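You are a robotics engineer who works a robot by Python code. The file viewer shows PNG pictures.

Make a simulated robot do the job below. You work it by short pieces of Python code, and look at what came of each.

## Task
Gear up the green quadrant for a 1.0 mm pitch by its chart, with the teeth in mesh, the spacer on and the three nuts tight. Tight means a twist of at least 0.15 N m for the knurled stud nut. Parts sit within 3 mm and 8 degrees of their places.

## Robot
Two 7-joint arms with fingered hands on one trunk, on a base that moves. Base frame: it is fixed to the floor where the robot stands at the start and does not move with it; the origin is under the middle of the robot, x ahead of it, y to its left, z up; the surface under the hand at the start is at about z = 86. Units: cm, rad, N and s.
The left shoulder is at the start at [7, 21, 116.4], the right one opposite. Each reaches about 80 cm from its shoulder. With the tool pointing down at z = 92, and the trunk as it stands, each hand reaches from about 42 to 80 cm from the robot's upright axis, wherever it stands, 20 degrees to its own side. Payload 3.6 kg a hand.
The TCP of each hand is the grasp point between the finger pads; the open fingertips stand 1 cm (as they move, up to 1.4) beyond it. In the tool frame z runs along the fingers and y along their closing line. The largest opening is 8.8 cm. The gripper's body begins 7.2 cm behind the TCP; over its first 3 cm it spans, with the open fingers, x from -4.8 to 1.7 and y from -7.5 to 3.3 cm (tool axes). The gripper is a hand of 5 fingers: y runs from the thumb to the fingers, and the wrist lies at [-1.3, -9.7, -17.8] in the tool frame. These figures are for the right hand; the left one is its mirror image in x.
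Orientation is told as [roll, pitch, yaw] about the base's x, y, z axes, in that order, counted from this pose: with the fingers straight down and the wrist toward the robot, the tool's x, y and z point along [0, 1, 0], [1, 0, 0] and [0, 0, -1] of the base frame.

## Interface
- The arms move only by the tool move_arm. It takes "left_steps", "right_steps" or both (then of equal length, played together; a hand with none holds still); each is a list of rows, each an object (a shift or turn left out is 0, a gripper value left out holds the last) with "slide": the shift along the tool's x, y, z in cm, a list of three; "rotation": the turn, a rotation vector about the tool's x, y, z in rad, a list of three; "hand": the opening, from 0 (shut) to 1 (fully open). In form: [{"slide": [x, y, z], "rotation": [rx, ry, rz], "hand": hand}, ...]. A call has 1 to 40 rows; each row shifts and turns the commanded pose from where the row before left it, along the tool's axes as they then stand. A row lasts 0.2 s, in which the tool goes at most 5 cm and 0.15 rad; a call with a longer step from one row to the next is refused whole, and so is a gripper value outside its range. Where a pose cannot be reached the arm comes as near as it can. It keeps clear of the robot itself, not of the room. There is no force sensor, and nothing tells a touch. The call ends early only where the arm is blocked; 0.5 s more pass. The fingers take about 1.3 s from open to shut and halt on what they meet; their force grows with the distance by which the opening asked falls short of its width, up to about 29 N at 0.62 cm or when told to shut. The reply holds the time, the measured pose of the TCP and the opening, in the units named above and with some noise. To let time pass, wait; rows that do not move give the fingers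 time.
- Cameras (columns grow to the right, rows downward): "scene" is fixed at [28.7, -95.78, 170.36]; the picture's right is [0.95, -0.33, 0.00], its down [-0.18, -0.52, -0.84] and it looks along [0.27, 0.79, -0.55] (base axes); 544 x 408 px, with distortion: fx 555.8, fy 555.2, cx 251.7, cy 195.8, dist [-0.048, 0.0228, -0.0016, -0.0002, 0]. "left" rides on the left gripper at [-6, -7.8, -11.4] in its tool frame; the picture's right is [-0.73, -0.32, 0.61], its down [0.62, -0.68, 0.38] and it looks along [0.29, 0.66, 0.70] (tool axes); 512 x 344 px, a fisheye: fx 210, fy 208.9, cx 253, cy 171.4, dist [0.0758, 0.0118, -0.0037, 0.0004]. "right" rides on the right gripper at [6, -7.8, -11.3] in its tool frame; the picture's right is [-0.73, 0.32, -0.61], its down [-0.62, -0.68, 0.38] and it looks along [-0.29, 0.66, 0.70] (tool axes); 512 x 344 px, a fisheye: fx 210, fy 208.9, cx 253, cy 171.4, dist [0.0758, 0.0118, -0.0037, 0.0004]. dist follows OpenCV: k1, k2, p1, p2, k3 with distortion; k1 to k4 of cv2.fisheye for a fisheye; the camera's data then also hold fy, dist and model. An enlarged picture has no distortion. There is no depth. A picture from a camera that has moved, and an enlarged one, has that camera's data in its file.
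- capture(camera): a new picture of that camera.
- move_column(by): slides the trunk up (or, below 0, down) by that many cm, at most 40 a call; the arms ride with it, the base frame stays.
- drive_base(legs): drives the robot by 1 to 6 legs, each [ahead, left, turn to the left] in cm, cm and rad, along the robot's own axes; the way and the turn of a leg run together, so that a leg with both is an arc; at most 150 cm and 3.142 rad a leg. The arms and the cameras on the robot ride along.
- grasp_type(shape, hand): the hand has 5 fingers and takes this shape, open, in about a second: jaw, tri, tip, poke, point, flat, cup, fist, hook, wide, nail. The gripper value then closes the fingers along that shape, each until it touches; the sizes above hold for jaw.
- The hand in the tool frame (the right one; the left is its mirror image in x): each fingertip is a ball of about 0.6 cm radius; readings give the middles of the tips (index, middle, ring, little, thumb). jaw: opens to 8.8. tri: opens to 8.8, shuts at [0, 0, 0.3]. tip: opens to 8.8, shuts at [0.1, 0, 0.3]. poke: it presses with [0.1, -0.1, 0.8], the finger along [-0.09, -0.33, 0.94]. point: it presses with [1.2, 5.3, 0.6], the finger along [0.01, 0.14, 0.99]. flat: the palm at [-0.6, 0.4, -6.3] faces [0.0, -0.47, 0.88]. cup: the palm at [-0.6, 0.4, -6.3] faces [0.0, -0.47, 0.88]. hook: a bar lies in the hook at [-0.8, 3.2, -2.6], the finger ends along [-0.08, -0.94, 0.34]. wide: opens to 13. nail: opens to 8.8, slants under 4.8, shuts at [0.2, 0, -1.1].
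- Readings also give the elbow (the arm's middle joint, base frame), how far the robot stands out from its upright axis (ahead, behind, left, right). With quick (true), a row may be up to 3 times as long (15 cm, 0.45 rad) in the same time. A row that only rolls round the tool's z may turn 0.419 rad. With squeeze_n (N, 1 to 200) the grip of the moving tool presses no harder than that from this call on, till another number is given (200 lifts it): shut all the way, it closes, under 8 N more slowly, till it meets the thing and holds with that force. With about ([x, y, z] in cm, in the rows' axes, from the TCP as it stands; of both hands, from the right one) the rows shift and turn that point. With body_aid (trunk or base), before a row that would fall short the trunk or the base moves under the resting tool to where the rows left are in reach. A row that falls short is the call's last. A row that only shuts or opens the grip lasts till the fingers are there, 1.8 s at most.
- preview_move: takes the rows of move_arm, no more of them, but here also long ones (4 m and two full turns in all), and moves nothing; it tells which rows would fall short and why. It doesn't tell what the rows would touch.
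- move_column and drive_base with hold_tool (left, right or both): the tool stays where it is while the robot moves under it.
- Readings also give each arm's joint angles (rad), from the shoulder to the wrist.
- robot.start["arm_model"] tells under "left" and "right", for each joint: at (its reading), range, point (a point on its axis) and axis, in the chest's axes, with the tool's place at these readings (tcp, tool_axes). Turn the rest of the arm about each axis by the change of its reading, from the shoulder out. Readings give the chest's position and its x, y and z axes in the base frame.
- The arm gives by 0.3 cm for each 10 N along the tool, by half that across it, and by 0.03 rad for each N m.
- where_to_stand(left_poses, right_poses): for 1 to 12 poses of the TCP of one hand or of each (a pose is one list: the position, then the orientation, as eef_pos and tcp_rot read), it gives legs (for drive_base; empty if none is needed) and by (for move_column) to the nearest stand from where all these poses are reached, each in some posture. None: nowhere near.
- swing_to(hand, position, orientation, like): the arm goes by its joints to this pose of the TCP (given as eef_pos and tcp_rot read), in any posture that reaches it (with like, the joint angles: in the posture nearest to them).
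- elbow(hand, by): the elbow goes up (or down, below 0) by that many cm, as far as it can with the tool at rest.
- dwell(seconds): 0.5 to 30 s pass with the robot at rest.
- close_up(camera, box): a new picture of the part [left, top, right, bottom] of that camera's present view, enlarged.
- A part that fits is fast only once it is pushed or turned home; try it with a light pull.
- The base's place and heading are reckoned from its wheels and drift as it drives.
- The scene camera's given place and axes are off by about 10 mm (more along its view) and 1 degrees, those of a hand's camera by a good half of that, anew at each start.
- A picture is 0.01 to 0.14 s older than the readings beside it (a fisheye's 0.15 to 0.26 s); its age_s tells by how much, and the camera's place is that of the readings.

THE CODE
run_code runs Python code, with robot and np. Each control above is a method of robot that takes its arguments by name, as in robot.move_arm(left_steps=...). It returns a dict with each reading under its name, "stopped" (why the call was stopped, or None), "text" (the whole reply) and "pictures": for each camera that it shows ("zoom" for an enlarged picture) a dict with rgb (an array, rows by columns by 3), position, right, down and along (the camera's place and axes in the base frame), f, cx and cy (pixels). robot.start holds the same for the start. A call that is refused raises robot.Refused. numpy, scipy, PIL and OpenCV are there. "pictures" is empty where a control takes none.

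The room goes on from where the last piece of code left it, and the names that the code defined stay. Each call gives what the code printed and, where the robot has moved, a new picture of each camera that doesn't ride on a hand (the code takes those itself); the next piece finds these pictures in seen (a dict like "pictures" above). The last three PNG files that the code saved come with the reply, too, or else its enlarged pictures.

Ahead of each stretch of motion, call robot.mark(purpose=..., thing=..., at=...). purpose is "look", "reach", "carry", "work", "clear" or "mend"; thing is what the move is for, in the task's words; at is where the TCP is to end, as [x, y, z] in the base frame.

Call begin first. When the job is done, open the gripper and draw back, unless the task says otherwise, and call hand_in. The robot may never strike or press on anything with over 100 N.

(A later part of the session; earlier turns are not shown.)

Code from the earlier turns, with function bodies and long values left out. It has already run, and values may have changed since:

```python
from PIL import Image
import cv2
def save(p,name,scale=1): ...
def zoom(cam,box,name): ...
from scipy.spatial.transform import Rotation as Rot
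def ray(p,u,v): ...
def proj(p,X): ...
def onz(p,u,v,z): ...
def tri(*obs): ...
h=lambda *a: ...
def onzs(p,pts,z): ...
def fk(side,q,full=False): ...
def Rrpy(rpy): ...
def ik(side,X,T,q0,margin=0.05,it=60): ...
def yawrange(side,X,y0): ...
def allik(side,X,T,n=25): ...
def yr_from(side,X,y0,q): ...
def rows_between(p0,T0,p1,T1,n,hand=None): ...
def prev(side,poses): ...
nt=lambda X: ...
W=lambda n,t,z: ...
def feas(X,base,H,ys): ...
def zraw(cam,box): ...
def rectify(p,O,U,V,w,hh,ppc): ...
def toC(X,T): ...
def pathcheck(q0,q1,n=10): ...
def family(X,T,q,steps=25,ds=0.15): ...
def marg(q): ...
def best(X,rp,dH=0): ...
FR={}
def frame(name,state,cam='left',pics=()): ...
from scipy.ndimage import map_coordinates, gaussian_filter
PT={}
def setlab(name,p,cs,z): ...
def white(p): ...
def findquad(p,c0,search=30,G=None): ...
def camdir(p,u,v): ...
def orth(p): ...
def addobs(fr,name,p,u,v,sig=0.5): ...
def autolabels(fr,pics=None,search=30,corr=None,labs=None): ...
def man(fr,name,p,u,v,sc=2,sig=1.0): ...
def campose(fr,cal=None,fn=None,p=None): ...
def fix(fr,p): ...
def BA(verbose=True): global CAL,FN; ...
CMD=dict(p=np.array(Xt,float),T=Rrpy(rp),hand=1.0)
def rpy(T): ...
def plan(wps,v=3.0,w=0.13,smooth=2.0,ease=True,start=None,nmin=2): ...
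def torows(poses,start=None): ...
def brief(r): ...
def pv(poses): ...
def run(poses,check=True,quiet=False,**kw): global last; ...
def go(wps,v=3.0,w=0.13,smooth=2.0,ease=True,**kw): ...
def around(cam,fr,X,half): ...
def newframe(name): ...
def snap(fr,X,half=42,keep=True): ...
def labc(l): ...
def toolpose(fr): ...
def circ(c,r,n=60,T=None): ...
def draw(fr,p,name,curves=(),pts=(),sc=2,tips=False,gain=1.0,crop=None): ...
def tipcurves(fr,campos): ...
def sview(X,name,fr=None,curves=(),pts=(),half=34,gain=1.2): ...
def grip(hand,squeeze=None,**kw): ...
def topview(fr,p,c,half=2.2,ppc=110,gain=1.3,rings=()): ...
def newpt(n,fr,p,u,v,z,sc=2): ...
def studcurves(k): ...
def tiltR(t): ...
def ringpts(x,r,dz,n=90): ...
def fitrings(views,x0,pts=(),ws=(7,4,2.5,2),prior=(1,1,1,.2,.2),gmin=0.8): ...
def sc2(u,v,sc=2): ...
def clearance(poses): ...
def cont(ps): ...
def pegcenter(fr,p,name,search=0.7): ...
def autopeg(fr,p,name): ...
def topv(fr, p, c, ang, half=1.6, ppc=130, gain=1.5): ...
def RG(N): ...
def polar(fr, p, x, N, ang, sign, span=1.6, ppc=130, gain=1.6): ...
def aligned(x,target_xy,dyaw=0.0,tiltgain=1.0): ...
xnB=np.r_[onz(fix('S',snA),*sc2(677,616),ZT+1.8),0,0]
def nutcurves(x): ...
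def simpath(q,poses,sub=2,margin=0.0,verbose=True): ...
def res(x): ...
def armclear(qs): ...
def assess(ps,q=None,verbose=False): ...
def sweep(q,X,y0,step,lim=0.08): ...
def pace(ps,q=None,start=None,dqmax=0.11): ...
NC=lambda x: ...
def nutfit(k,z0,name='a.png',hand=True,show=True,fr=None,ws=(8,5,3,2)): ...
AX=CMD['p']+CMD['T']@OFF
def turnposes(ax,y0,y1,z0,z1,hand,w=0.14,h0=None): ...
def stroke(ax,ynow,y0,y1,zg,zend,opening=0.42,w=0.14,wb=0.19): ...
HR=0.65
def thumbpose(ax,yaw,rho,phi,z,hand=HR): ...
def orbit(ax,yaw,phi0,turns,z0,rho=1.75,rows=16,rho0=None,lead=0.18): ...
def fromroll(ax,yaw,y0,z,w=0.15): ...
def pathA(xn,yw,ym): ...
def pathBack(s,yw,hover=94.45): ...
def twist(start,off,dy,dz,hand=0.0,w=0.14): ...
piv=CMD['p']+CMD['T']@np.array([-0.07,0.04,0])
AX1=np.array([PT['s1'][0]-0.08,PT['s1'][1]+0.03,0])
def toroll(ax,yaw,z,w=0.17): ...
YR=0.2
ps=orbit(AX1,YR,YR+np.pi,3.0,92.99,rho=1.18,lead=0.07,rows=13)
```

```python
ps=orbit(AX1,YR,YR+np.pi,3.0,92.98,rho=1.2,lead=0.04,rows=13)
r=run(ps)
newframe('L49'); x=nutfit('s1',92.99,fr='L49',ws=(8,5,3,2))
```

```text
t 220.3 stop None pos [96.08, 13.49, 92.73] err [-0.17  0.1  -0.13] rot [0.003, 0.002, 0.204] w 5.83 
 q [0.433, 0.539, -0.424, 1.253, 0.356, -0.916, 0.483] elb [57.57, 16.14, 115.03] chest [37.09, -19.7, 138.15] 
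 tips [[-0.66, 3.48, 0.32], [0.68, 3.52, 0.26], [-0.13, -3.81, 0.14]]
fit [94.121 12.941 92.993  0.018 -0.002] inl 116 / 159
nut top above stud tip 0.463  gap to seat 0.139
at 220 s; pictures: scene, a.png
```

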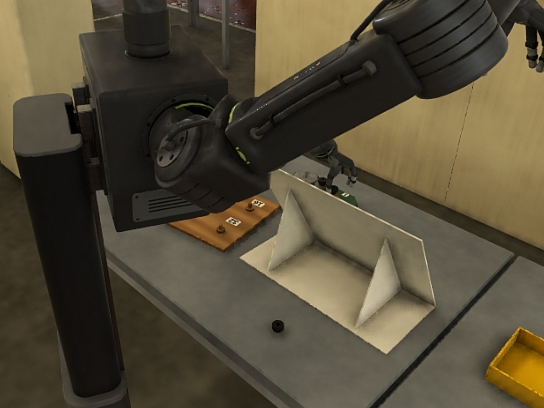

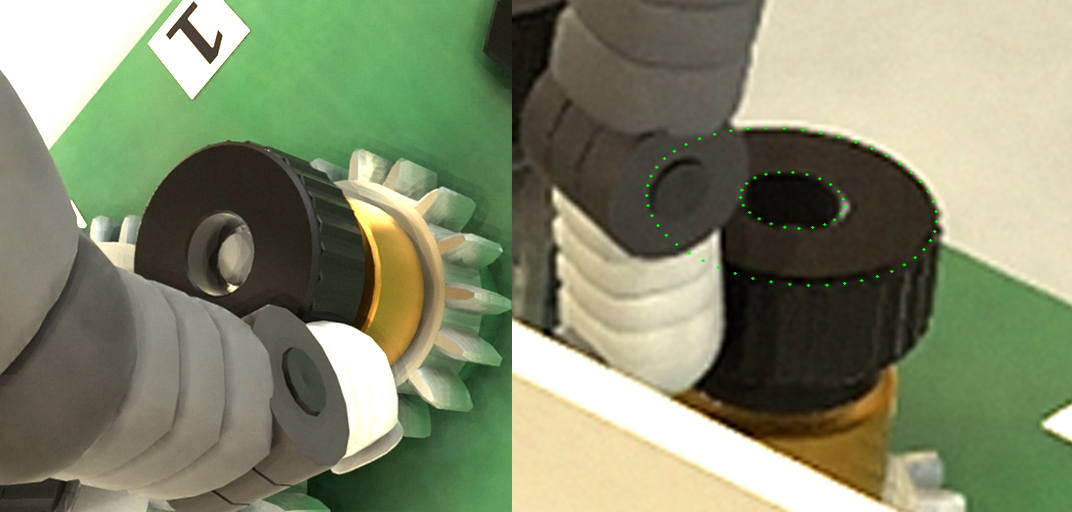

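```python
zg=92.72
ps=fromroll(AX1,YR,0.5,zg); ps+=[(ps[-1][0].copy(),ps[-1][1],0.0)]; assess(ps)
r=run(ps,squeeze_n=15)
def tw(dy,fr,k,z0):
    ps=twist(CMD,[0.0,0.08,0],dy,0.0,w=0.12)
    r=run(ps); print(' yaw lag %.4f'%(r['left_tcp_rot'][2]-rpy(CMD['T'])[2]),'tool err',(CMD['T'].T@(np.array(r['left_eef_pos'])-CMD['p'])).round(2))
    newframe(fr); return nutfit(k,z0,fr=fr,ws=(4,3,2))
print(' yaw lag %.4f'%(r['left_tcp_rot'][2]-rpy(CMD['T'])[2]))
newframe('L50'); x=nutfit('s1',92.99,name='b.png',fr='L50',ws=(4,3,2))
x=tw(-0.6,'L51','s1',92.98)
```

```text
n 6 hand (np.float64(9.8), 5, 8) arm (3.9, 5, 1, 0.57) max dq 0.10@1 margin 0.31@4 end [ 0.36  0.46 -0.36  1.36  0.08 -1.1   0.83] [ 56.  14. 113.]
t 223.1 stop None pos [93.92, 13.09, 92.64] err [-0.01  0.2  -0.08] rot [-0.003, 0.003, 0.498] w 1.89 
 q [0.354, 0.483, -0.379, 1.377, 0.098, -1.103, 0.843] elb [55.88, 14.86, 113.18] chest [37.14, -19.8, 138.11] 
 tips [[-0.7, 1.53, 0.28], [0.74, 1.36, 0.25], [0.02, -1.53, 0.2]]
 yaw lag -0.0020
fit [94.108 12.943 92.987  0.015 -0.021] inl 111 / 129
nut top above stud tip 0.457  gap to seat 0.134
t 225.2 stop None pos [93.95, 13.32, 92.66] err [ 0.03  0.38 -0.06] rot [0.002, 0.001, -0.099] w 1.59 
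 q [0.4, 0.67, -0.503, 1.316, 0.668, -0.81, 0.154] elb [55.66, 19.37, 116.29] chest [37.08, -19.51, 138.11] 
 tips [[-0.75, 1.71, 0.36], [0.63, 1.25, 0.15], [-0.2, -1.51, 0.22]]
 yaw lag 0.0010 tool err [ 0.38 -0.01  0.06]
fit [94.12  12.941 92.988  0.018 -0.004] inl 125 / 167
nut top above stud tip 0.458  gap to seat 0.134
at 225 s; pictures: scene, b.png, a.png
```

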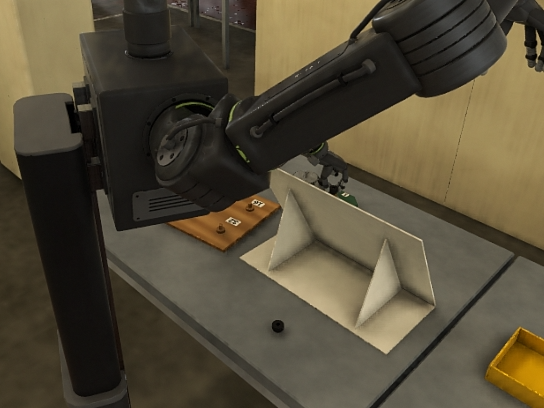

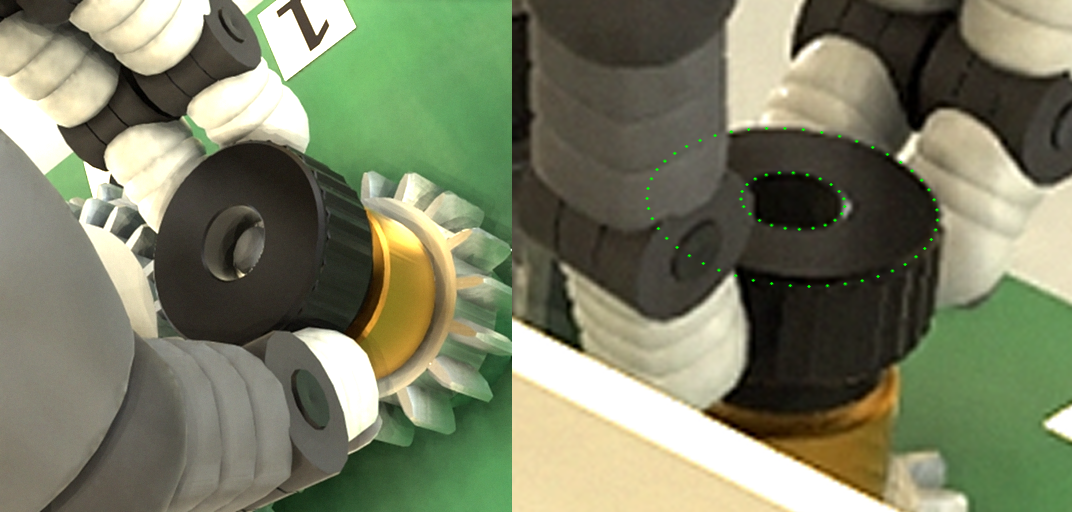

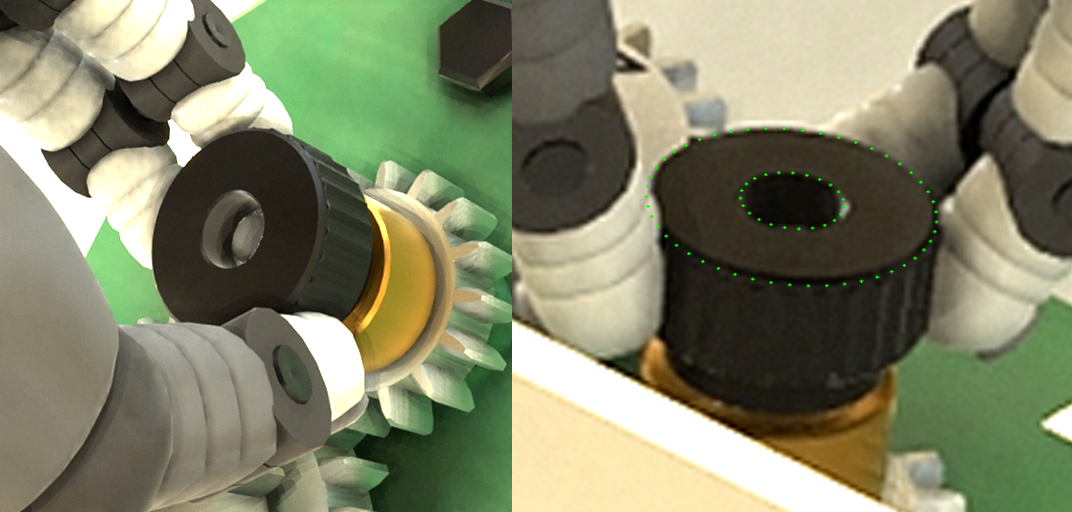

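```python
x=tw(-0.3,'L52','s1',92.98)
```

```text
t 226.5 stop None pos [93.99, 13.18, 92.64] err [ 0.06  0.22 -0.08] rot [0.003, -0.001, -0.395] w 1.6 
 q [0.469, 0.712, -0.571, 1.213, 1.045, -0.77, -0.342] elb [56.59, 20.38, 117.83] chest [37.11, -19.55, 138.11] 
 tips [[-0.75, 1.71, 0.36], [0.8, 1.31, 0.27], [-0.29, -1.46, 0.43]]
 yaw lag 0.0050 tool err [ 0.22 -0.03  0.08]
fit [94.116 12.943 92.987  0.017 -0.007] inl 130 / 164
nut top above stud tip 0.457  gap to seat 0.134
at 227 s; pictures: scene, a.png
```

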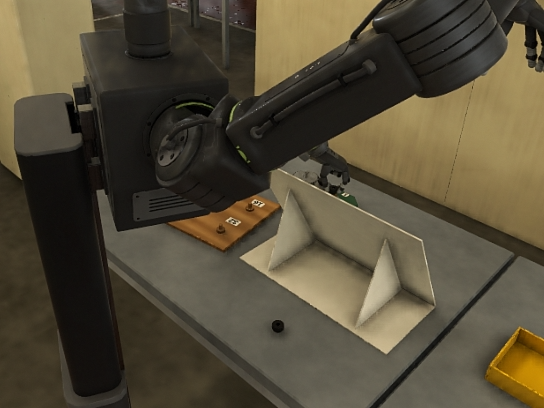

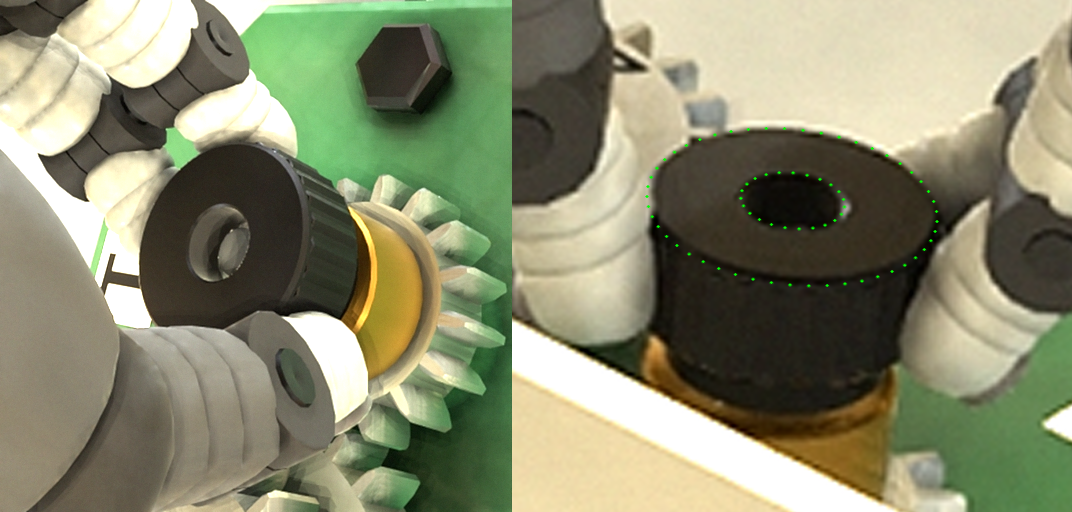

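```python
def tw2(dy,dx,fr,k,z0,sq):
    st=dict(CMD); st['p']=CMD['p']+dx*CMD['T'][:,0]
    ps=([(st['p'].copy(),st['T'],0.0)] if dx else [])+twist(st,[-SH[0],0.08,0],dy,0.0,w=0.1)
    r=run(ps,squeeze_n=sq); print(' yaw lag %.4f'%(r['left_tcp_rot'][2]-rpy(CMD['T'])[2]),'tool err',(CMD['T'].T@(np.array(r['left_eef_pos'])-CMD['p'])).round(2))
    newframe(fr); return nutfit(k,z0,fr=fr,ws=(4,3,2))
SH=[0.3]
x=tw2(-0.25,0.3,'L53','s1',92.98,27)
```

```text
t 228.1 stop None pos [94.62, 12.97, 92.77] err [ 0.5  -0.25  0.05] rot [-0.004, -0.007, -0.652] w 0.46 
 q [0.55, 0.682, -0.572, 1.059, 1.312, -0.862, -0.806] elb [58.66, 19.46, 118.12] chest [37.53, -19.81, 138.09] 
 tips [[-0.57, 0.94, 0.41], [0.55, 0.98, 0.28], [0.82, 0.61, -0.42]]
 yaw lag -0.0020 tool err [ 0.1   0.55 -0.05]
fit [94.115 12.943 92.983  0.023 -0.002] inl 121 / 159
nut top above stud tip 0.453  gap to seat 0.129
at 228 s; pictures: scene, a.png
```

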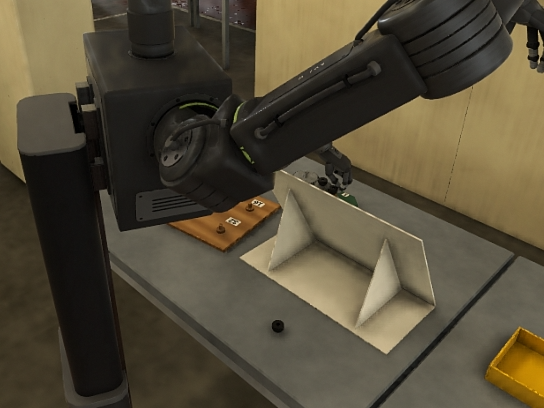

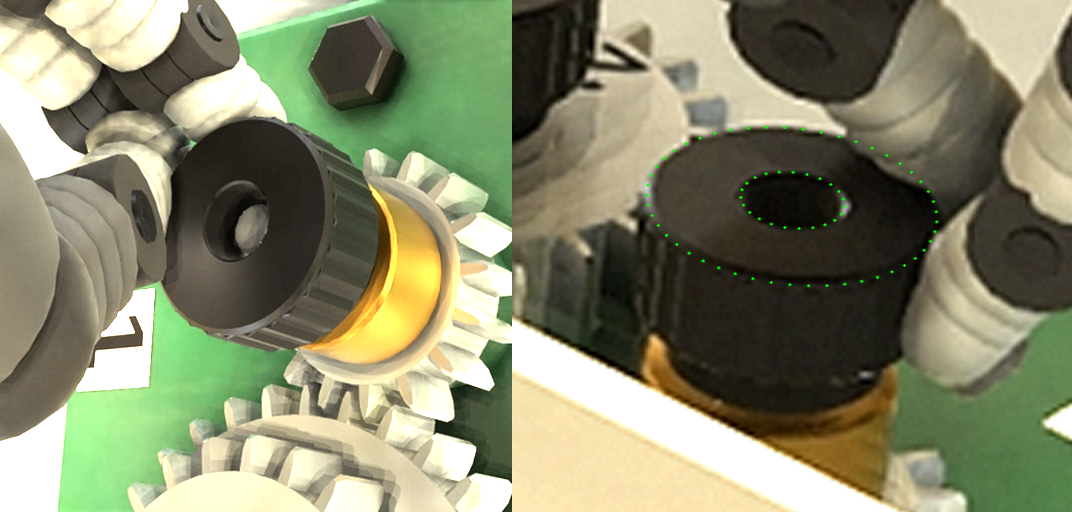

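```python
def unwrap(fr,k,p=None,a0=-200,a1_=-40,gain=4.5):
    p=p or FR[fr]['nut']; X,T=toolpose(fr)
    best_=None
    G0=np.r_[PT[k][:2],PT[k][2]+0.45,0,0]
    xx=fitrings([(fr,p,[(1.23,-0.06,1),(0.44,0,0)])],G0,ws=(22,14,8,4,2.5),prior=(1,1,.0003,.0003,.0003),gmin=1.0)
    A=np.radians(np.arange(a0,a1_,0.16)); zs=np.linspace(0.05,-1.0,110)
    Q=np.stack([np.cos(A)[None]*1.245+0*zs[:,None],np.sin(A)[None]*1.245+0*zs[:,None],zs[:,None]+0*A[None]],-1).reshape(-1,3)+xx[:3]
    q=proj(fix(fr,p),Q).astype(np.float32).reshape(len(zs),len(A),2)
    im=np.clip(cv2.remap(p['rgb'],q[...,0],q[...,1],cv2.INTER_CUBIC)*gain,0,255).astype(np.uint8); im[-6:,::62]=(255,0,0)
    return im
Image.fromarray(np.vstack([unwrap(fr,'s1',a0=-230,a1_=-50) for fr in ('L46','L47','L48','L49','L50','L51','L52','L53')])).save('a.png')
```

```text
fit [93.997 13.084 92.98   0.    -0.   ] inl 34 / 69
fit [94.006 12.649 92.98   0.     0.   ] inl 37 / 53
fit [94.059 12.961 92.98   0.    -0.   ] inl 78 / 101
fit [93.957 13.049 92.98   0.    -0.   ] inl 87 / 121
fit [94.086 12.919 92.98   0.038 -0.   ] inl 106 / 154
fit [94.205 12.87  92.98   0.    -0.054] inl 86 / 135
fit [94.279 13.062 92.98   0.    -0.   ] inl 59 / 104
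fit [94.206 12.757 92.98  -0.     0.017] inl 87 / 143
at 228 s; pictures: a.png
```

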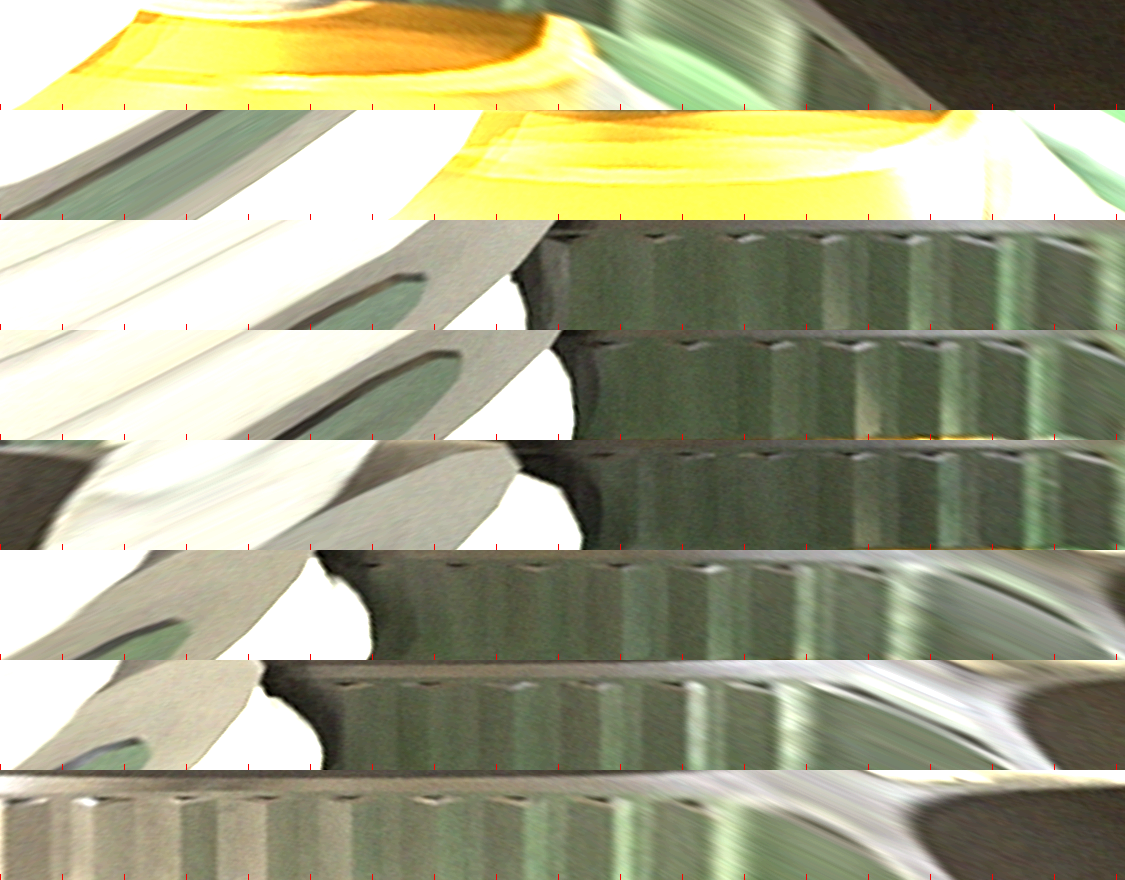

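```python
robot.mark(purpose="mend",thing="knurled nut on stud 1",at=[AX1[0],AX1[1],92.8])
p=CMD['p'].copy();T=CMD['T'];ex=T[:,0];ey=T[:,1];up=np.array([0,0,1.])
ps=[(p+0.4*ex+0.7*ey+0.1*up,T,0.0),(p+0.7*ex+1.3*ey+0.6*up,T,0.0),(p+0.8*ex+1.5*ey+1.5*up,T,0.0),(p+0.7*ex+1.3*ey+2.2*up,T,0.1)]
Tg=Rrpy([0,0,0.3]); pg=np.array([AX1[0],AX1[1]-0.08,0])-Tg@np.array([0,0.08,0])
ps+=plan([([pg[0],pg[1],95.0],0.3,0.44)],start=cont(ps),ease=False)
ps+=plan([([pg[0],pg[1],92.85],0.3,0.44)],start=cont(ps),ease=False,v=0.8)
assess(ps)
r=run(ps,squeeze_n=16)
newframe('L54'); x=nutfit('s1',92.98,fr='L54',ws=(4,3,2))
def nutintool(fr,k,p=None):
    p=p or FR[fr]['nut']; X,T=toolpose(fr)
    xx=fitrings([(fr,p,[(1.23,-0.06,1),(0.44,0,0)])],np.r_[PT[k][:2],PT[k][2]+0.45,0,0],ws=(22,14,8,4,2.5),prior=(1,1,.0003,.0003,.0003),gmin=1.0)
    return T.T@(xx[:3]-X)
print(nutintool('L54','s1'))
```

```text
n 15 hand (np.float64(9.9), 14, 8) arm (6.2, 14, 1, 0.57) max dq 0.22@6 margin 0.37@11 end [ 0.38  0.58 -0.48  1.37  0.28 -0.98  0.7 ] [ 56.  17. 115.]
t 232.3 stop None pos [94.01, 12.88, 92.8] err [ 0.05  0.01 -0.05] rot [0.001, 0.0, 0.298] w 3.74 
 q [0.377, 0.592, -0.483, 1.382, 0.279, -0.983, 0.71] elb [55.63, 17.45, 114.77] chest [37.25, -19.77, 138.15] 
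 tips [[-0.72, 2.5, 0.25], [0.66, 2.49, 0.34], [-0.09, -2.58, 0.15]]
fit [94.116 12.943 92.986  0.02  -0.006] inl 129 / 168
nut top above stud tip 0.456  gap to seat 0.132
fit [94.198 13.16  92.98   0.083 -0.   ] inl 80 / 139
[ 0.212  0.262 -0.18 ]
at 232 s; pictures: scene, a.png
```

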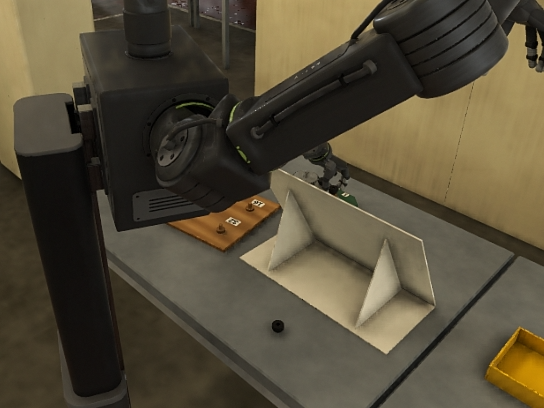

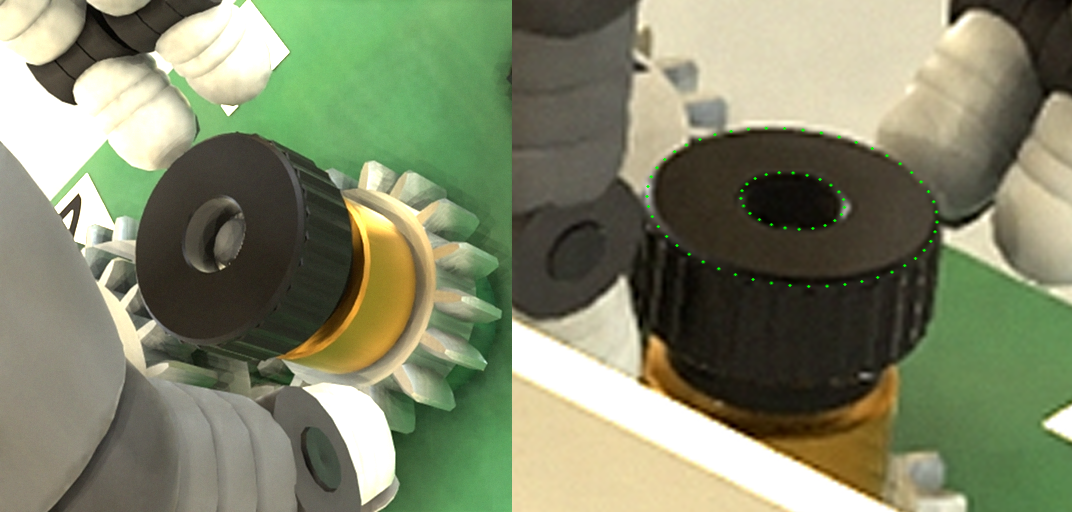

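```python
def nutxy(fr,k,p,ztop):
    pc=fix(fr,p); G=gaussian_filter(np.log(p['rgb'].astype(float).mean(2)+8),0.8)
    cam=pc['position']-PT[k]; ac=np.arctan2(cam[1],cam[0])
    A=ac+np.pi+np.radians(np.linspace(-80,80,50)); B=ac+np.radians(np.linspace(-70,70,40))
    def sc(c):
        o=0
        for AA,r_,dz in ((A,1.23,-0.06),(B,1.25,-1.05)):
            u=np.stack([np.cos(AA),np.sin(AA),0*AA],1); C=np.array([c[0],c[1],ztop+dz])
            qi=proj(pc,C+u*(r_-0.025));qo=proj(pc,C+u*(r_+0.025))
            o+=np.clip(map_coordinates(G,[qo[:,1],qo[:,0]],order=1,mode='nearest')-map_coordinates(G,[qi[:,1],qi[:,0]],order=1,mode='nearest'),-.2,.5).sum()
        return o
    c=PT[k][:2].copy()
    for st_,n in ((0.04,12),(0.008,6)):
        g=[c+st_*np.array([i,j]) for i in range(-n,n+1) for j in range(-n,n+1)]; c=g[int(np.argmax([sc(v) for v in g]))]
    return np.r_[c,ztop]
def unwrap(fr,k,a0=-200,a1_=-40,gain=4.5,p=None,ztop=None):
    p=p or FR[fr]['nut']; c=nutxy(fr,k,p,ztop or PT[k][2]+0.44); X,T=toolpose(fr); print(fr,'nut in tool',(T.T@(c-X)).round(2))
    A=np.radians(np.arange(a0,a1_,0.16)); zs=np.linspace(0.05,-0.7,80)
    Q=np.stack([np.cos(A)[None]*1.245+0*zs[:,None],np.sin(A)[None]*1.245+0*zs[:,None],zs[:,None]+0*A[None]],-1).reshape(-1,3)+c
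    q=proj(fix(fr,p),Q).astype(np.float32).reshape(len(zs),len(A),2)
    im=np.clip(cv2.remap(p['rgb'],q[...,0],q[...,1],cv2.INTER_CUBIC)*gain,0,255).astype(np.uint8); im[-5:,::50]=(255,0,0)
    return im
U=[unwrap(fr,'s1',-200,-50) for fr in ('L49','L50','L51','L52','L53','L54')]
X,T=toolpose('L54'); c=nutxy('L54','s1',FR['L54']['nut'],92.97); d=T.T@(c-X); print(d)
robot.mark(purpose="work",thing="knurled nut on stud 1",at=[float(v) for v in CMD['p']])
p=CMD['p']+CMD['T']@np.array([np.clip(d[0]-0.03,-.2,.2),np.clip(d[1]-0.1,-.2,.2),0])
r=run([(p,CMD['T'],0.4),(p,CMD['T'],0.0)],squeeze_n=16)
def look(fr,k):
    newframe(fr); FR[fr]['nut']=snap(fr,PT[k],42,keep=False)
look('L55','s1');U.append(unwrap('L55','s1',-200,-50))
def step(dy,fr,k):
    r=run(twist(CMD,[0.0,0.1,0],dy,0.0,w=0.12)); print(' yaw lag %.4f'%(r['left_tcp_rot'][2]-rpy(CMD['T'])[2]),'tool err',(CMD['T'].T@(np.array(r['left_eef_pos'])-CMD['p'])).round(2)); look(fr,k)
step(-0.12,'L56','s1');U.append(unwrap('L56','s1',-200,-50))
step(-0.12,'L57','s1');U.append(unwrap('L57','s1',-200,-50))
Image.fromarray(np.vstack(U)).save('a.png')
```

```text
L49 nut in tool [ 0.02 -2.12 -0.24]
L50 nut in tool [-0.21  0.12 -0.33]
L51 nut in tool [-0.4   0.36 -0.31]
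L52 nut in tool [-0.01  0.33 -0.33]
L53 nut in tool [-0.64 -0.21 -0.2 ]
L54 nut in tool [ 0.27  0.35 -0.17]
[ 0.266  0.353 -0.17 ]
t 234.0 stop None pos [94.13, 13.07, 92.6] err [ 0.04 -0.05 -0.25] rot [0.001, 0.0, 0.298] w 1.82 
 q [0.379, 0.593, -0.482, 1.377, 0.284, -0.979, 0.705] elb [55.64, 17.35, 114.79] chest [37.24, -19.78, 138.15] 
 tips [[-0.69, 1.39, 0.38], [0.85, 1.25, 0.26], [0.07, -1.7, 0.2]]
L55 nut in tool [-0.14 -0.13 -0.37]
t 235.0 stop None pos [93.99, 13.17, 92.75] err [-0.1   0.04 -0.1 ] rot [0.001, 0.003, 0.181] w 1.73 
 q [0.391, 0.632, -0.504, 1.365, 0.394, -0.916, 0.571] elb [55.97, 18.4, 115.75] chest [37.24, -19.79, 138.15] 
 tips [[-0.75, 1.27, 0.27], [0.65, 1.1, 0.34], [-0.17, -1.67, 0.17]]
 yaw lag 0.0010 tool err [ 0.06 -0.09  0.1 ]
L56 nut in tool [-0.1   0.15 -0.22]
t 236.0 stop None pos [94.23, 13.38, 92.77] err [ 0.14  0.24 -0.08] rot [-0.002, 0.002, 0.066] w 1.6 
 q [0.401, 0.668, -0.532, 1.351, 0.511, -0.852, 0.428] elb [55.68, 19.21, 116.43] chest [37.16, -19.61, 138.09] 
 tips [[-0.82, 1.41, 0.28], [0.71, 0.98, 0.33], [0.02, -1.59, 0.15]]
 yaw lag 0.0060 tool err [0.23 0.16 0.08]
L57 nut in tool [-0.26  0.09 -0.2 ]
at 236 s; pictures: scene, a.png
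```

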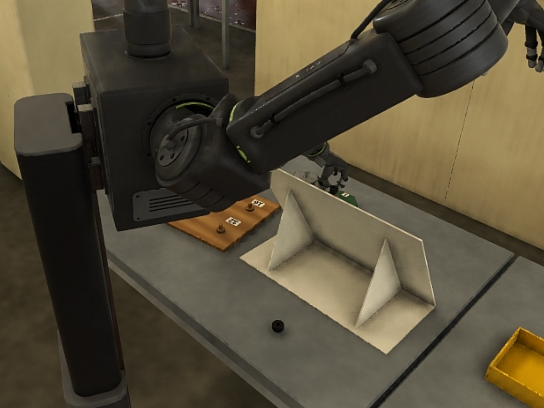

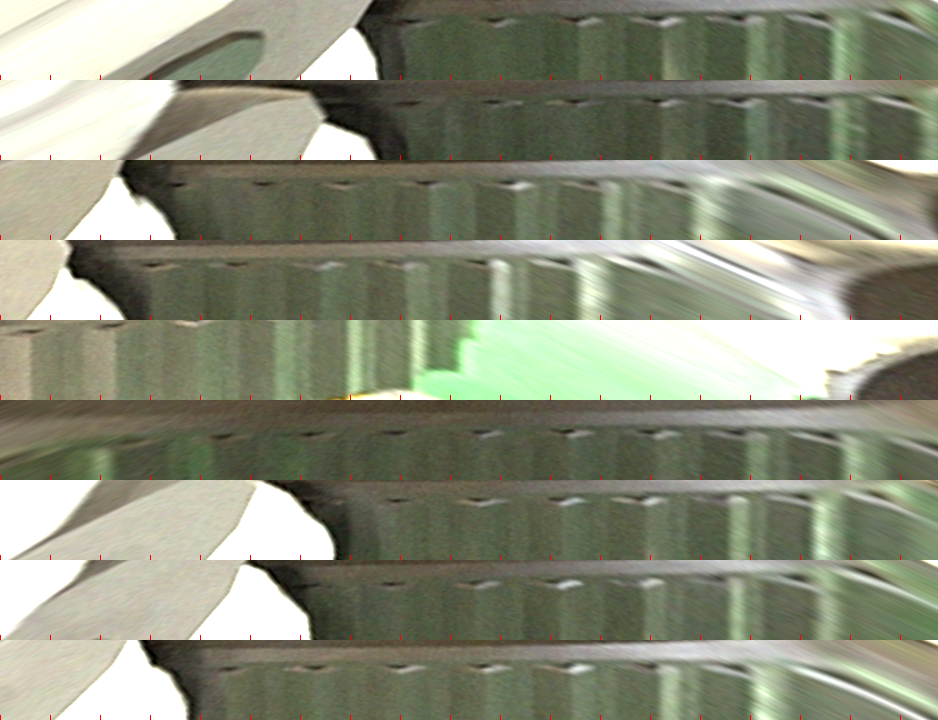

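```python
step(-0.35,'L58','s1');U=U[-3:]+[unwrap('L58','s1',-200,-50)]
Image.fromarray(np.vstack(U)).save('a.png')
x=nutfit('s1',92.98,name='b.png',fr='L58',ws=(4,3,2))
```

```text
t 237.4 stop None pos [94.3, 13.67, 92.82] err [ 0.21  0.49 -0.03] rot [0.003, 0.001, -0.286] w 1.33 
 q [0.485, 0.737, -0.63, 1.243, 0.946, -0.738, -0.124] elb [56.89, 20.73, 117.94] chest [37.27, -19.49, 138.18] 
 tips [[-0.8, 1.38, 0.41], [0.81, 0.5, 0.19], [0.24, -1.57, 0.22]]
 yaw lag 0.0040 tool err [0.53 0.06 0.03]
L58 nut in tool [-0.7   0.18 -0.15]
fit [94.098 12.943 92.994  0.014 -0.016] inl 126 / 160
nut top above stud tip 0.463  gap to seat 0.140
at 237 s; pictures: scene, a.png, b.png
```

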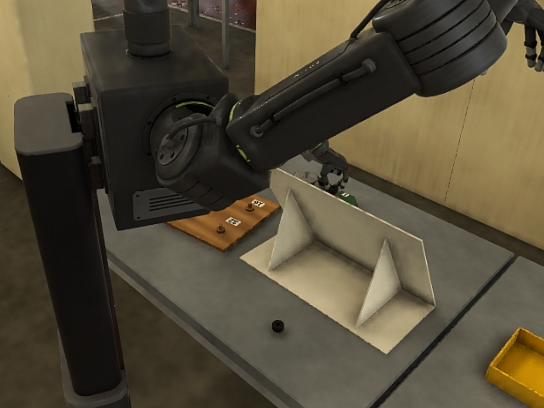

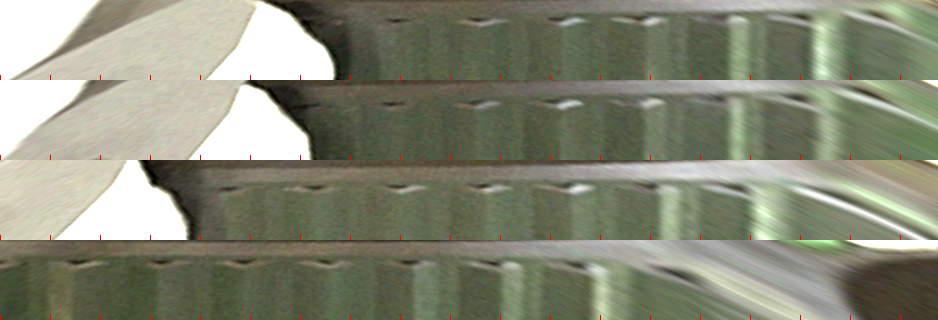

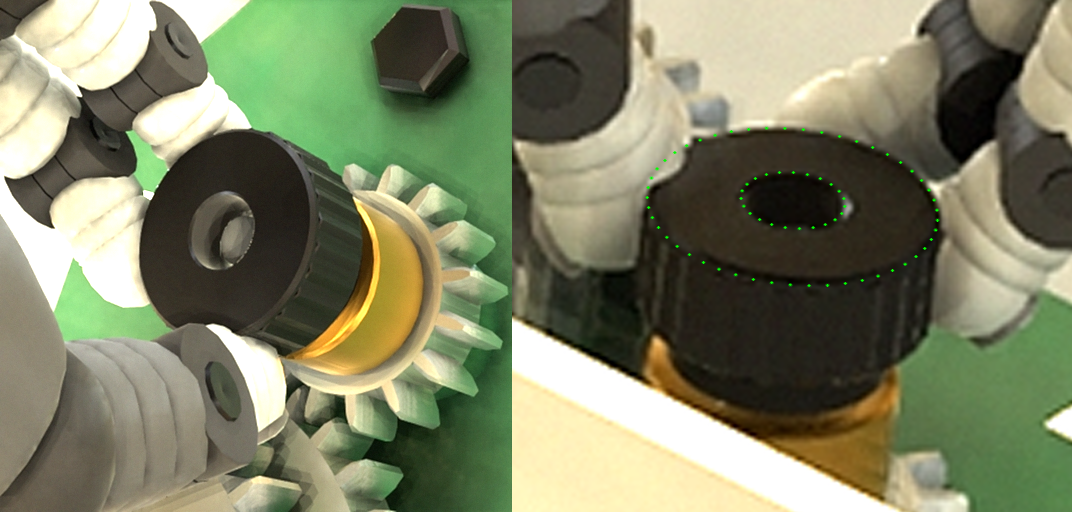

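```python
p=CMD['p'].copy();T=CMD['T']
p2=p-0.18*T[:,0]-[0,0,0.05]
r=run([(p,T,0.42),(p2,T,0.42)],check=False)
look('L59','s1');U=[unwrap('L59','s1',-220,-70)]
X,T_=toolpose('L59'); c=nutxy('L59','s1',FR['L59']['nut'],92.97); d=T_.T@(c-X)
e0=np.array(r['left_eef_pos'])-CMD['p']; ch0=np.array(r['chest position']); print(d,e0)
r=run([(CMD['p'].copy(),T,0.0)],check=False,squeeze_n=24)
look('L60','s1');U.append(unwrap('L60','s1',-220,-70))
Image.fromarray(np.vstack(U)).save('a.png')
im=np.hstack([draw(f_,FR[f_]['nut'],None,sc=1,gain=2.2) for f_ in ('L59','L60')]);Image.fromarray(im).save('b.png')
```

```text
t 239.4 stop None pos [94.09, 13.0, 92.85] err [ 0.05 -0.    0.05] rot [0.0, 0.001, -0.287] w 3.8 
 q [0.48, 0.735, -0.632, 1.253, 0.941, -0.742, -0.115] elb [56.75, 20.45, 117.87] chest [37.15, -19.65, 138.15] 
 tips [[-0.68, 2.4, 0.29], [0.76, 2.51, 0.34], [0.1, -2.49, 0.23]]
L59 nut in tool [-0.14 -0.06 -0.12]
[-0.135 -0.056 -0.12 ] [ 0.048 -0.004  0.05 ]
t 241.0 stop None pos [94.05, 13.01, 92.84] err [0.01 0.01 0.04] rot [0.0, 0.001, -0.287] w 1.89 
 q [0.478, 0.735, -0.63, 1.253, 0.939, -0.74, -0.113] elb [56.75, 20.45, 117.87] chest [37.13, -19.63, 138.15] 
 tips [[-0.82, 1.43, 0.31], [0.69, 1.3, 0.21], [-0.05, -1.67, 0.15]]
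L60 nut in tool [-0.01  0.05 -0.13]
at 241 s; pictures: scene, a.png, b.png
```

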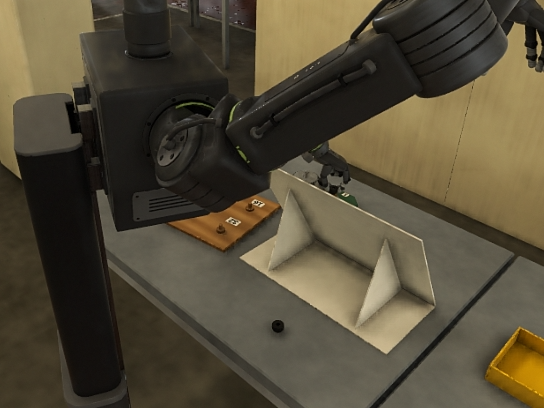

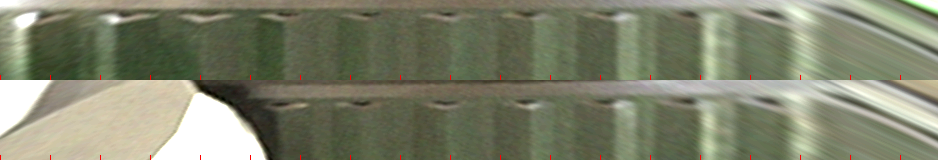

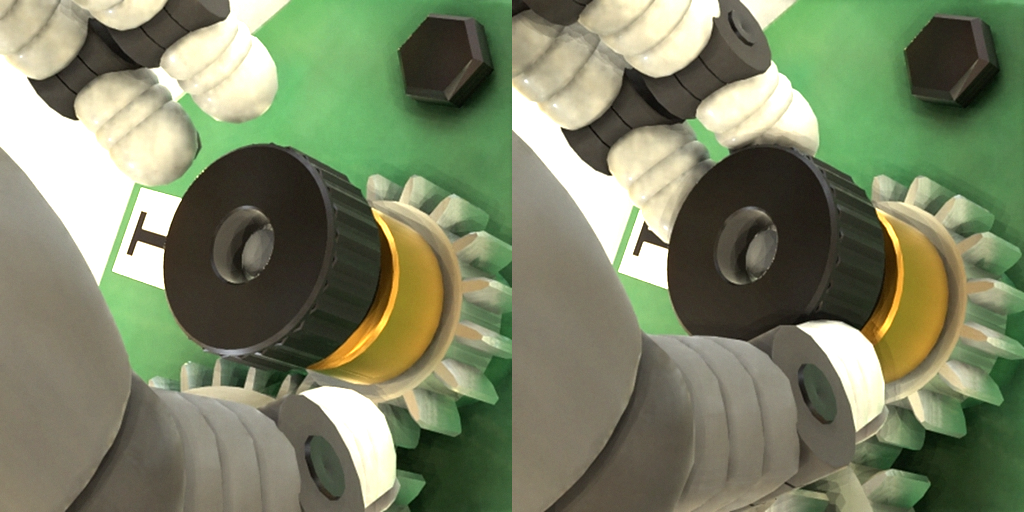

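```python
def tpush(dx,dy,fr,k,ch0):
    p=CMD['p'].copy();T=CMD['T']; ps=[]
    for s in (0.4,0.8,1.0):
        ps.append((p+s*dx*T[:,0],Rot.from_rotvec([0,0,dy*s]).as_matrix()@T,0.0))
    r=run(ps,check=False); print(' tool err',(CMD['T'].T@(np.array(r['left_eef_pos'])-CMD['p'])).round(2),'chest shift in tool',(CMD['T'].T@(np.array(r['chest position'])-ch0)).round(2),'yaw lag %.4f'%(r['left_tcp_rot'][2]-rpy(CMD['T'])[2]))
    look(fr,k)
tpush(-0.6,-0.06,'L61','s1',ch0)
U.append(unwrap('L61','s1',-220,-70)); Image.fromarray(np.vstack(U)).save('a.png')
im=np.hstack([draw(f_,FR[f_]['nut'],None,sc=1,gain=2.2) for f_ in ('L60','L61')]);Image.fromarray(im).save('b.png')
```

```text
t 242.1 stop None pos [93.9, 12.77, 92.75] err [ 0.03  0.34 -0.05] rot [0.001, 0.001, -0.344] w 1.72 
 q [0.485, 0.74, -0.641, 1.25, 0.995, -0.742, -0.197] elb [56.74, 20.6, 118.18] chest [37.22, -19.49, 138.07] 
 tips [[-0.68, 1.35, 0.27], [1.02, 1.32, 0.23], [-0.02, -1.54, 0.21]]
 tool err [ 0.33 -0.09  0.05] chest shift in tool [0.17 0.01 0.08] yaw lag 0.0060
L61 nut in tool [ 0.32  0.36 -0.22]
at 242 s; pictures: scene, a.png, b.png
```

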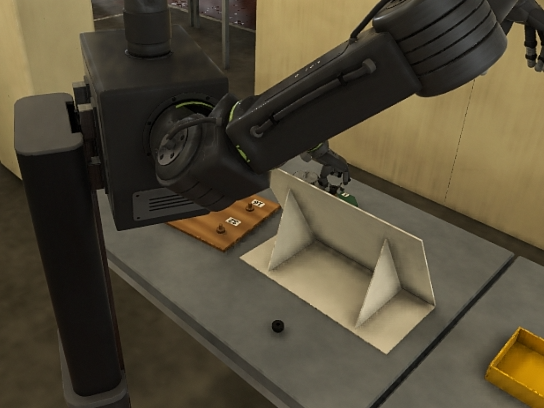

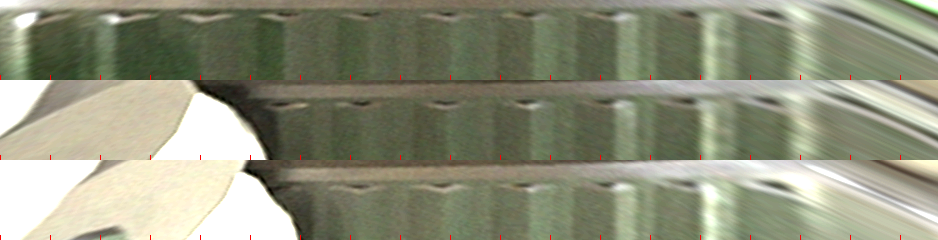

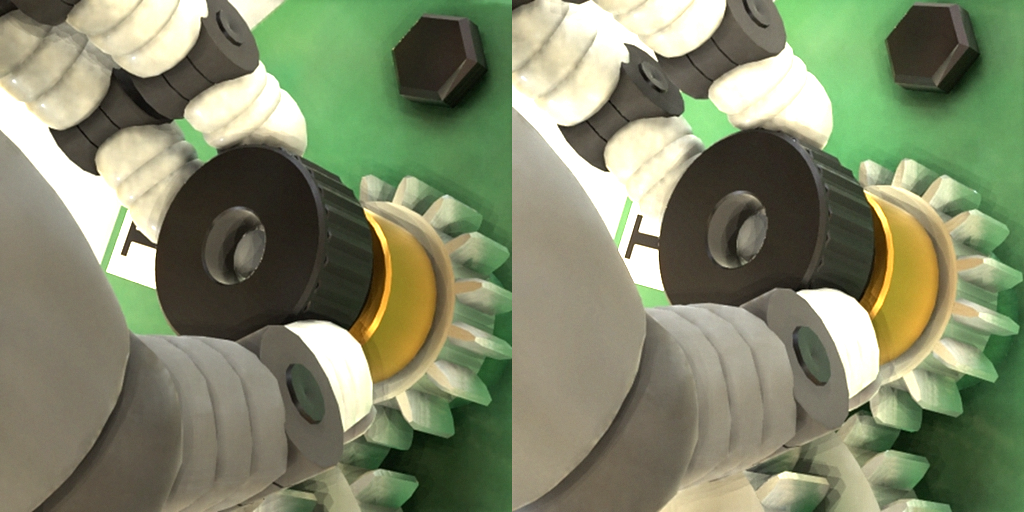

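```python
tpush(-0.2,-0.13,'L62','s1',ch0)
U.append(unwrap('L62','s1',-220,-70)); Image.fromarray(np.vstack(U)).save('a.png')
im=np.hstack([draw(f_,FR[f_]['nut'],None,sc=1,gain=2.2) for f_ in ('L61','L62')]);Image.fromarray(im).save('b.png')
```

```text
t 243.1 stop None pos [93.84, 12.42, 92.76] err [ 0.04  0.18 -0.04] rot [0.002, 0.003, -0.479] w 1.63 
 q [0.515, 0.738, -0.656, 1.199, 1.148, -0.759, -0.429] elb [57.6, 20.44, 118.51] chest [37.19, -19.52, 138.07] 
 tips [[-0.68, 1.04, 0.18], [0.9, 1.28, 0.28], [-0.02, -1.54, 0.21]]
 tool err [ 0.18 -0.05  0.04] chest shift in tool [ 0.13 -0.02  0.08] yaw lag 0.0010
L62 nut in tool [ 0.65  0.   -0.21]
at 243 s; pictures: scene, a.png, b.png
```

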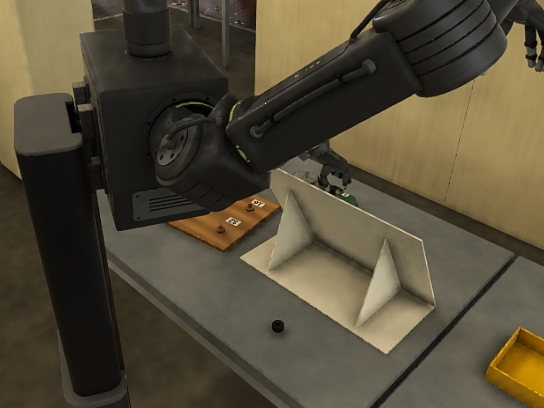

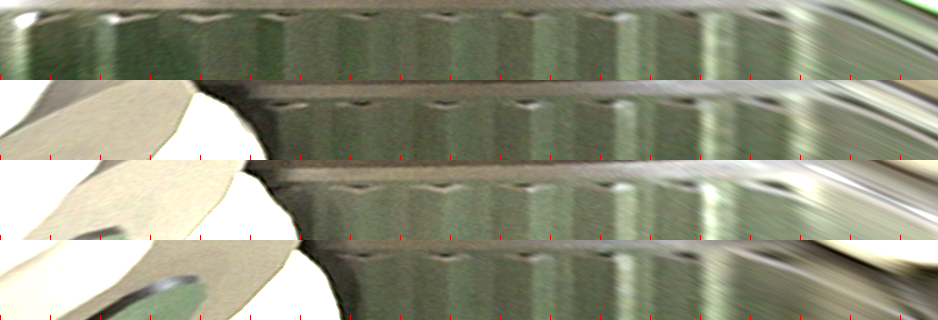

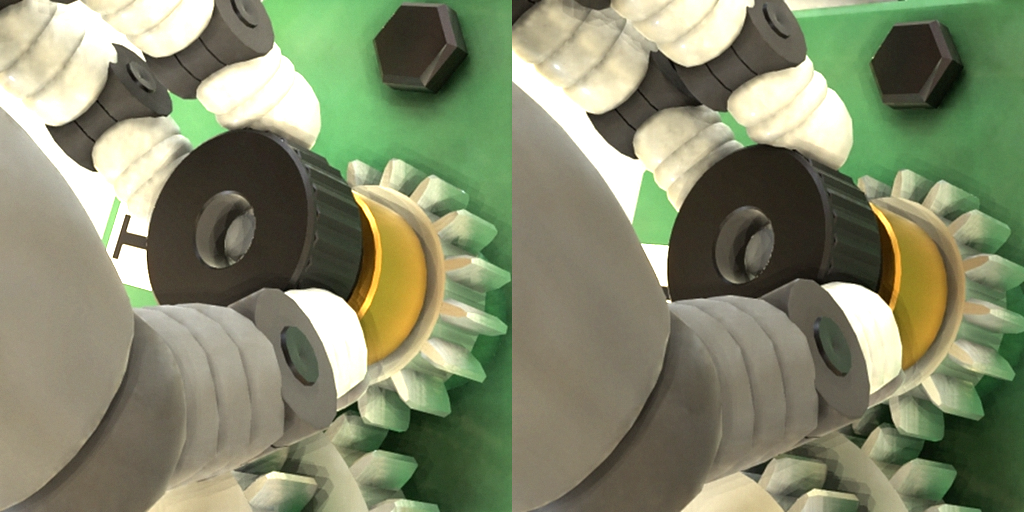

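```python
p=CMD['p'].copy();T=CMD['T']
robot.mark(purpose="clear",thing="knurled nut on stud 1",at=[p[0],p[1],96])
r=run([(p+0.3*T[:,0],T,0.46)],check=False,quiet=True)
def pathB(xn,yw):
    p=CMD['p']
    return plan([([p[0],p[1],95.3],None,0.48),([88,17,96.6],-0.35),([80,20,96],-0.3),([67,16,93],-0.4),([58.5,3,91.5],yw*0.85),([58.5,-8,91.2],yw),([xn[0]-2,xn[1]+4,91],yw),([xn[0],xn[1],90.0],yw)],v=3.1,smooth=2.5)
ps=pace(pathB(xnB,-1.1),dqmax=0.135); o=assess(ps); print('max q2 %.2f  max q6 %.2f'%(o[:,1].max(),o[:,5].max()),pv(ps) if len(ps)<=40 else '')
robot.mark(purpose="reach",thing="third knurled nut",at=[xnB[0],xnB[1],87.2])
if o[:,1].max()<1.38 and len(ps)<=40 and armclear(o)[0]>3.5 and clearance(ps)[0]>3.5:
    r=run(ps)
    f=newframe('L63')
    a1=snap('L63',xnB[:3]+[0,0,0.5],50)
    draw('L63',a1,'a.png',[ringpts(xnB,1.23,0,40)],gain=2,tips=True,sc=1)
    sview(PT['s2'],'b.png',None,[],[PT['s3']],half=26,gain=1.6)
```

```text
n 28 hand (np.float64(5.0), 19, 7) arm (7.6, 21, 1, 1.0) max dq 0.14@9 margin 0.27@20 end [-0.05  0.36 -0.95  1.97  0.23 -1.   -0.12] [ 44.  10. 109.]
max q2 1.35  max q6 -0.28 every row is in reach
t 251.1 stop None pos [63.3, -23.7, 89.76] err [-0.1  -0.   -0.24] rot [-0.002, -0.003, -1.097] w 4.18 
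 q [-0.028, 0.38, -0.988, 1.972, 0.229, -0.986, -0.077] elb [44.29, 10.62, 108.66] chest [36.89, -19.83, 138.15] 
 tips [[-0.7, 2.7, 0.22], [0.85, 2.76, 0.44], [0.07, -2.81, 0.3]]
at 251 s; pictures: scene, a.png, b.png
```

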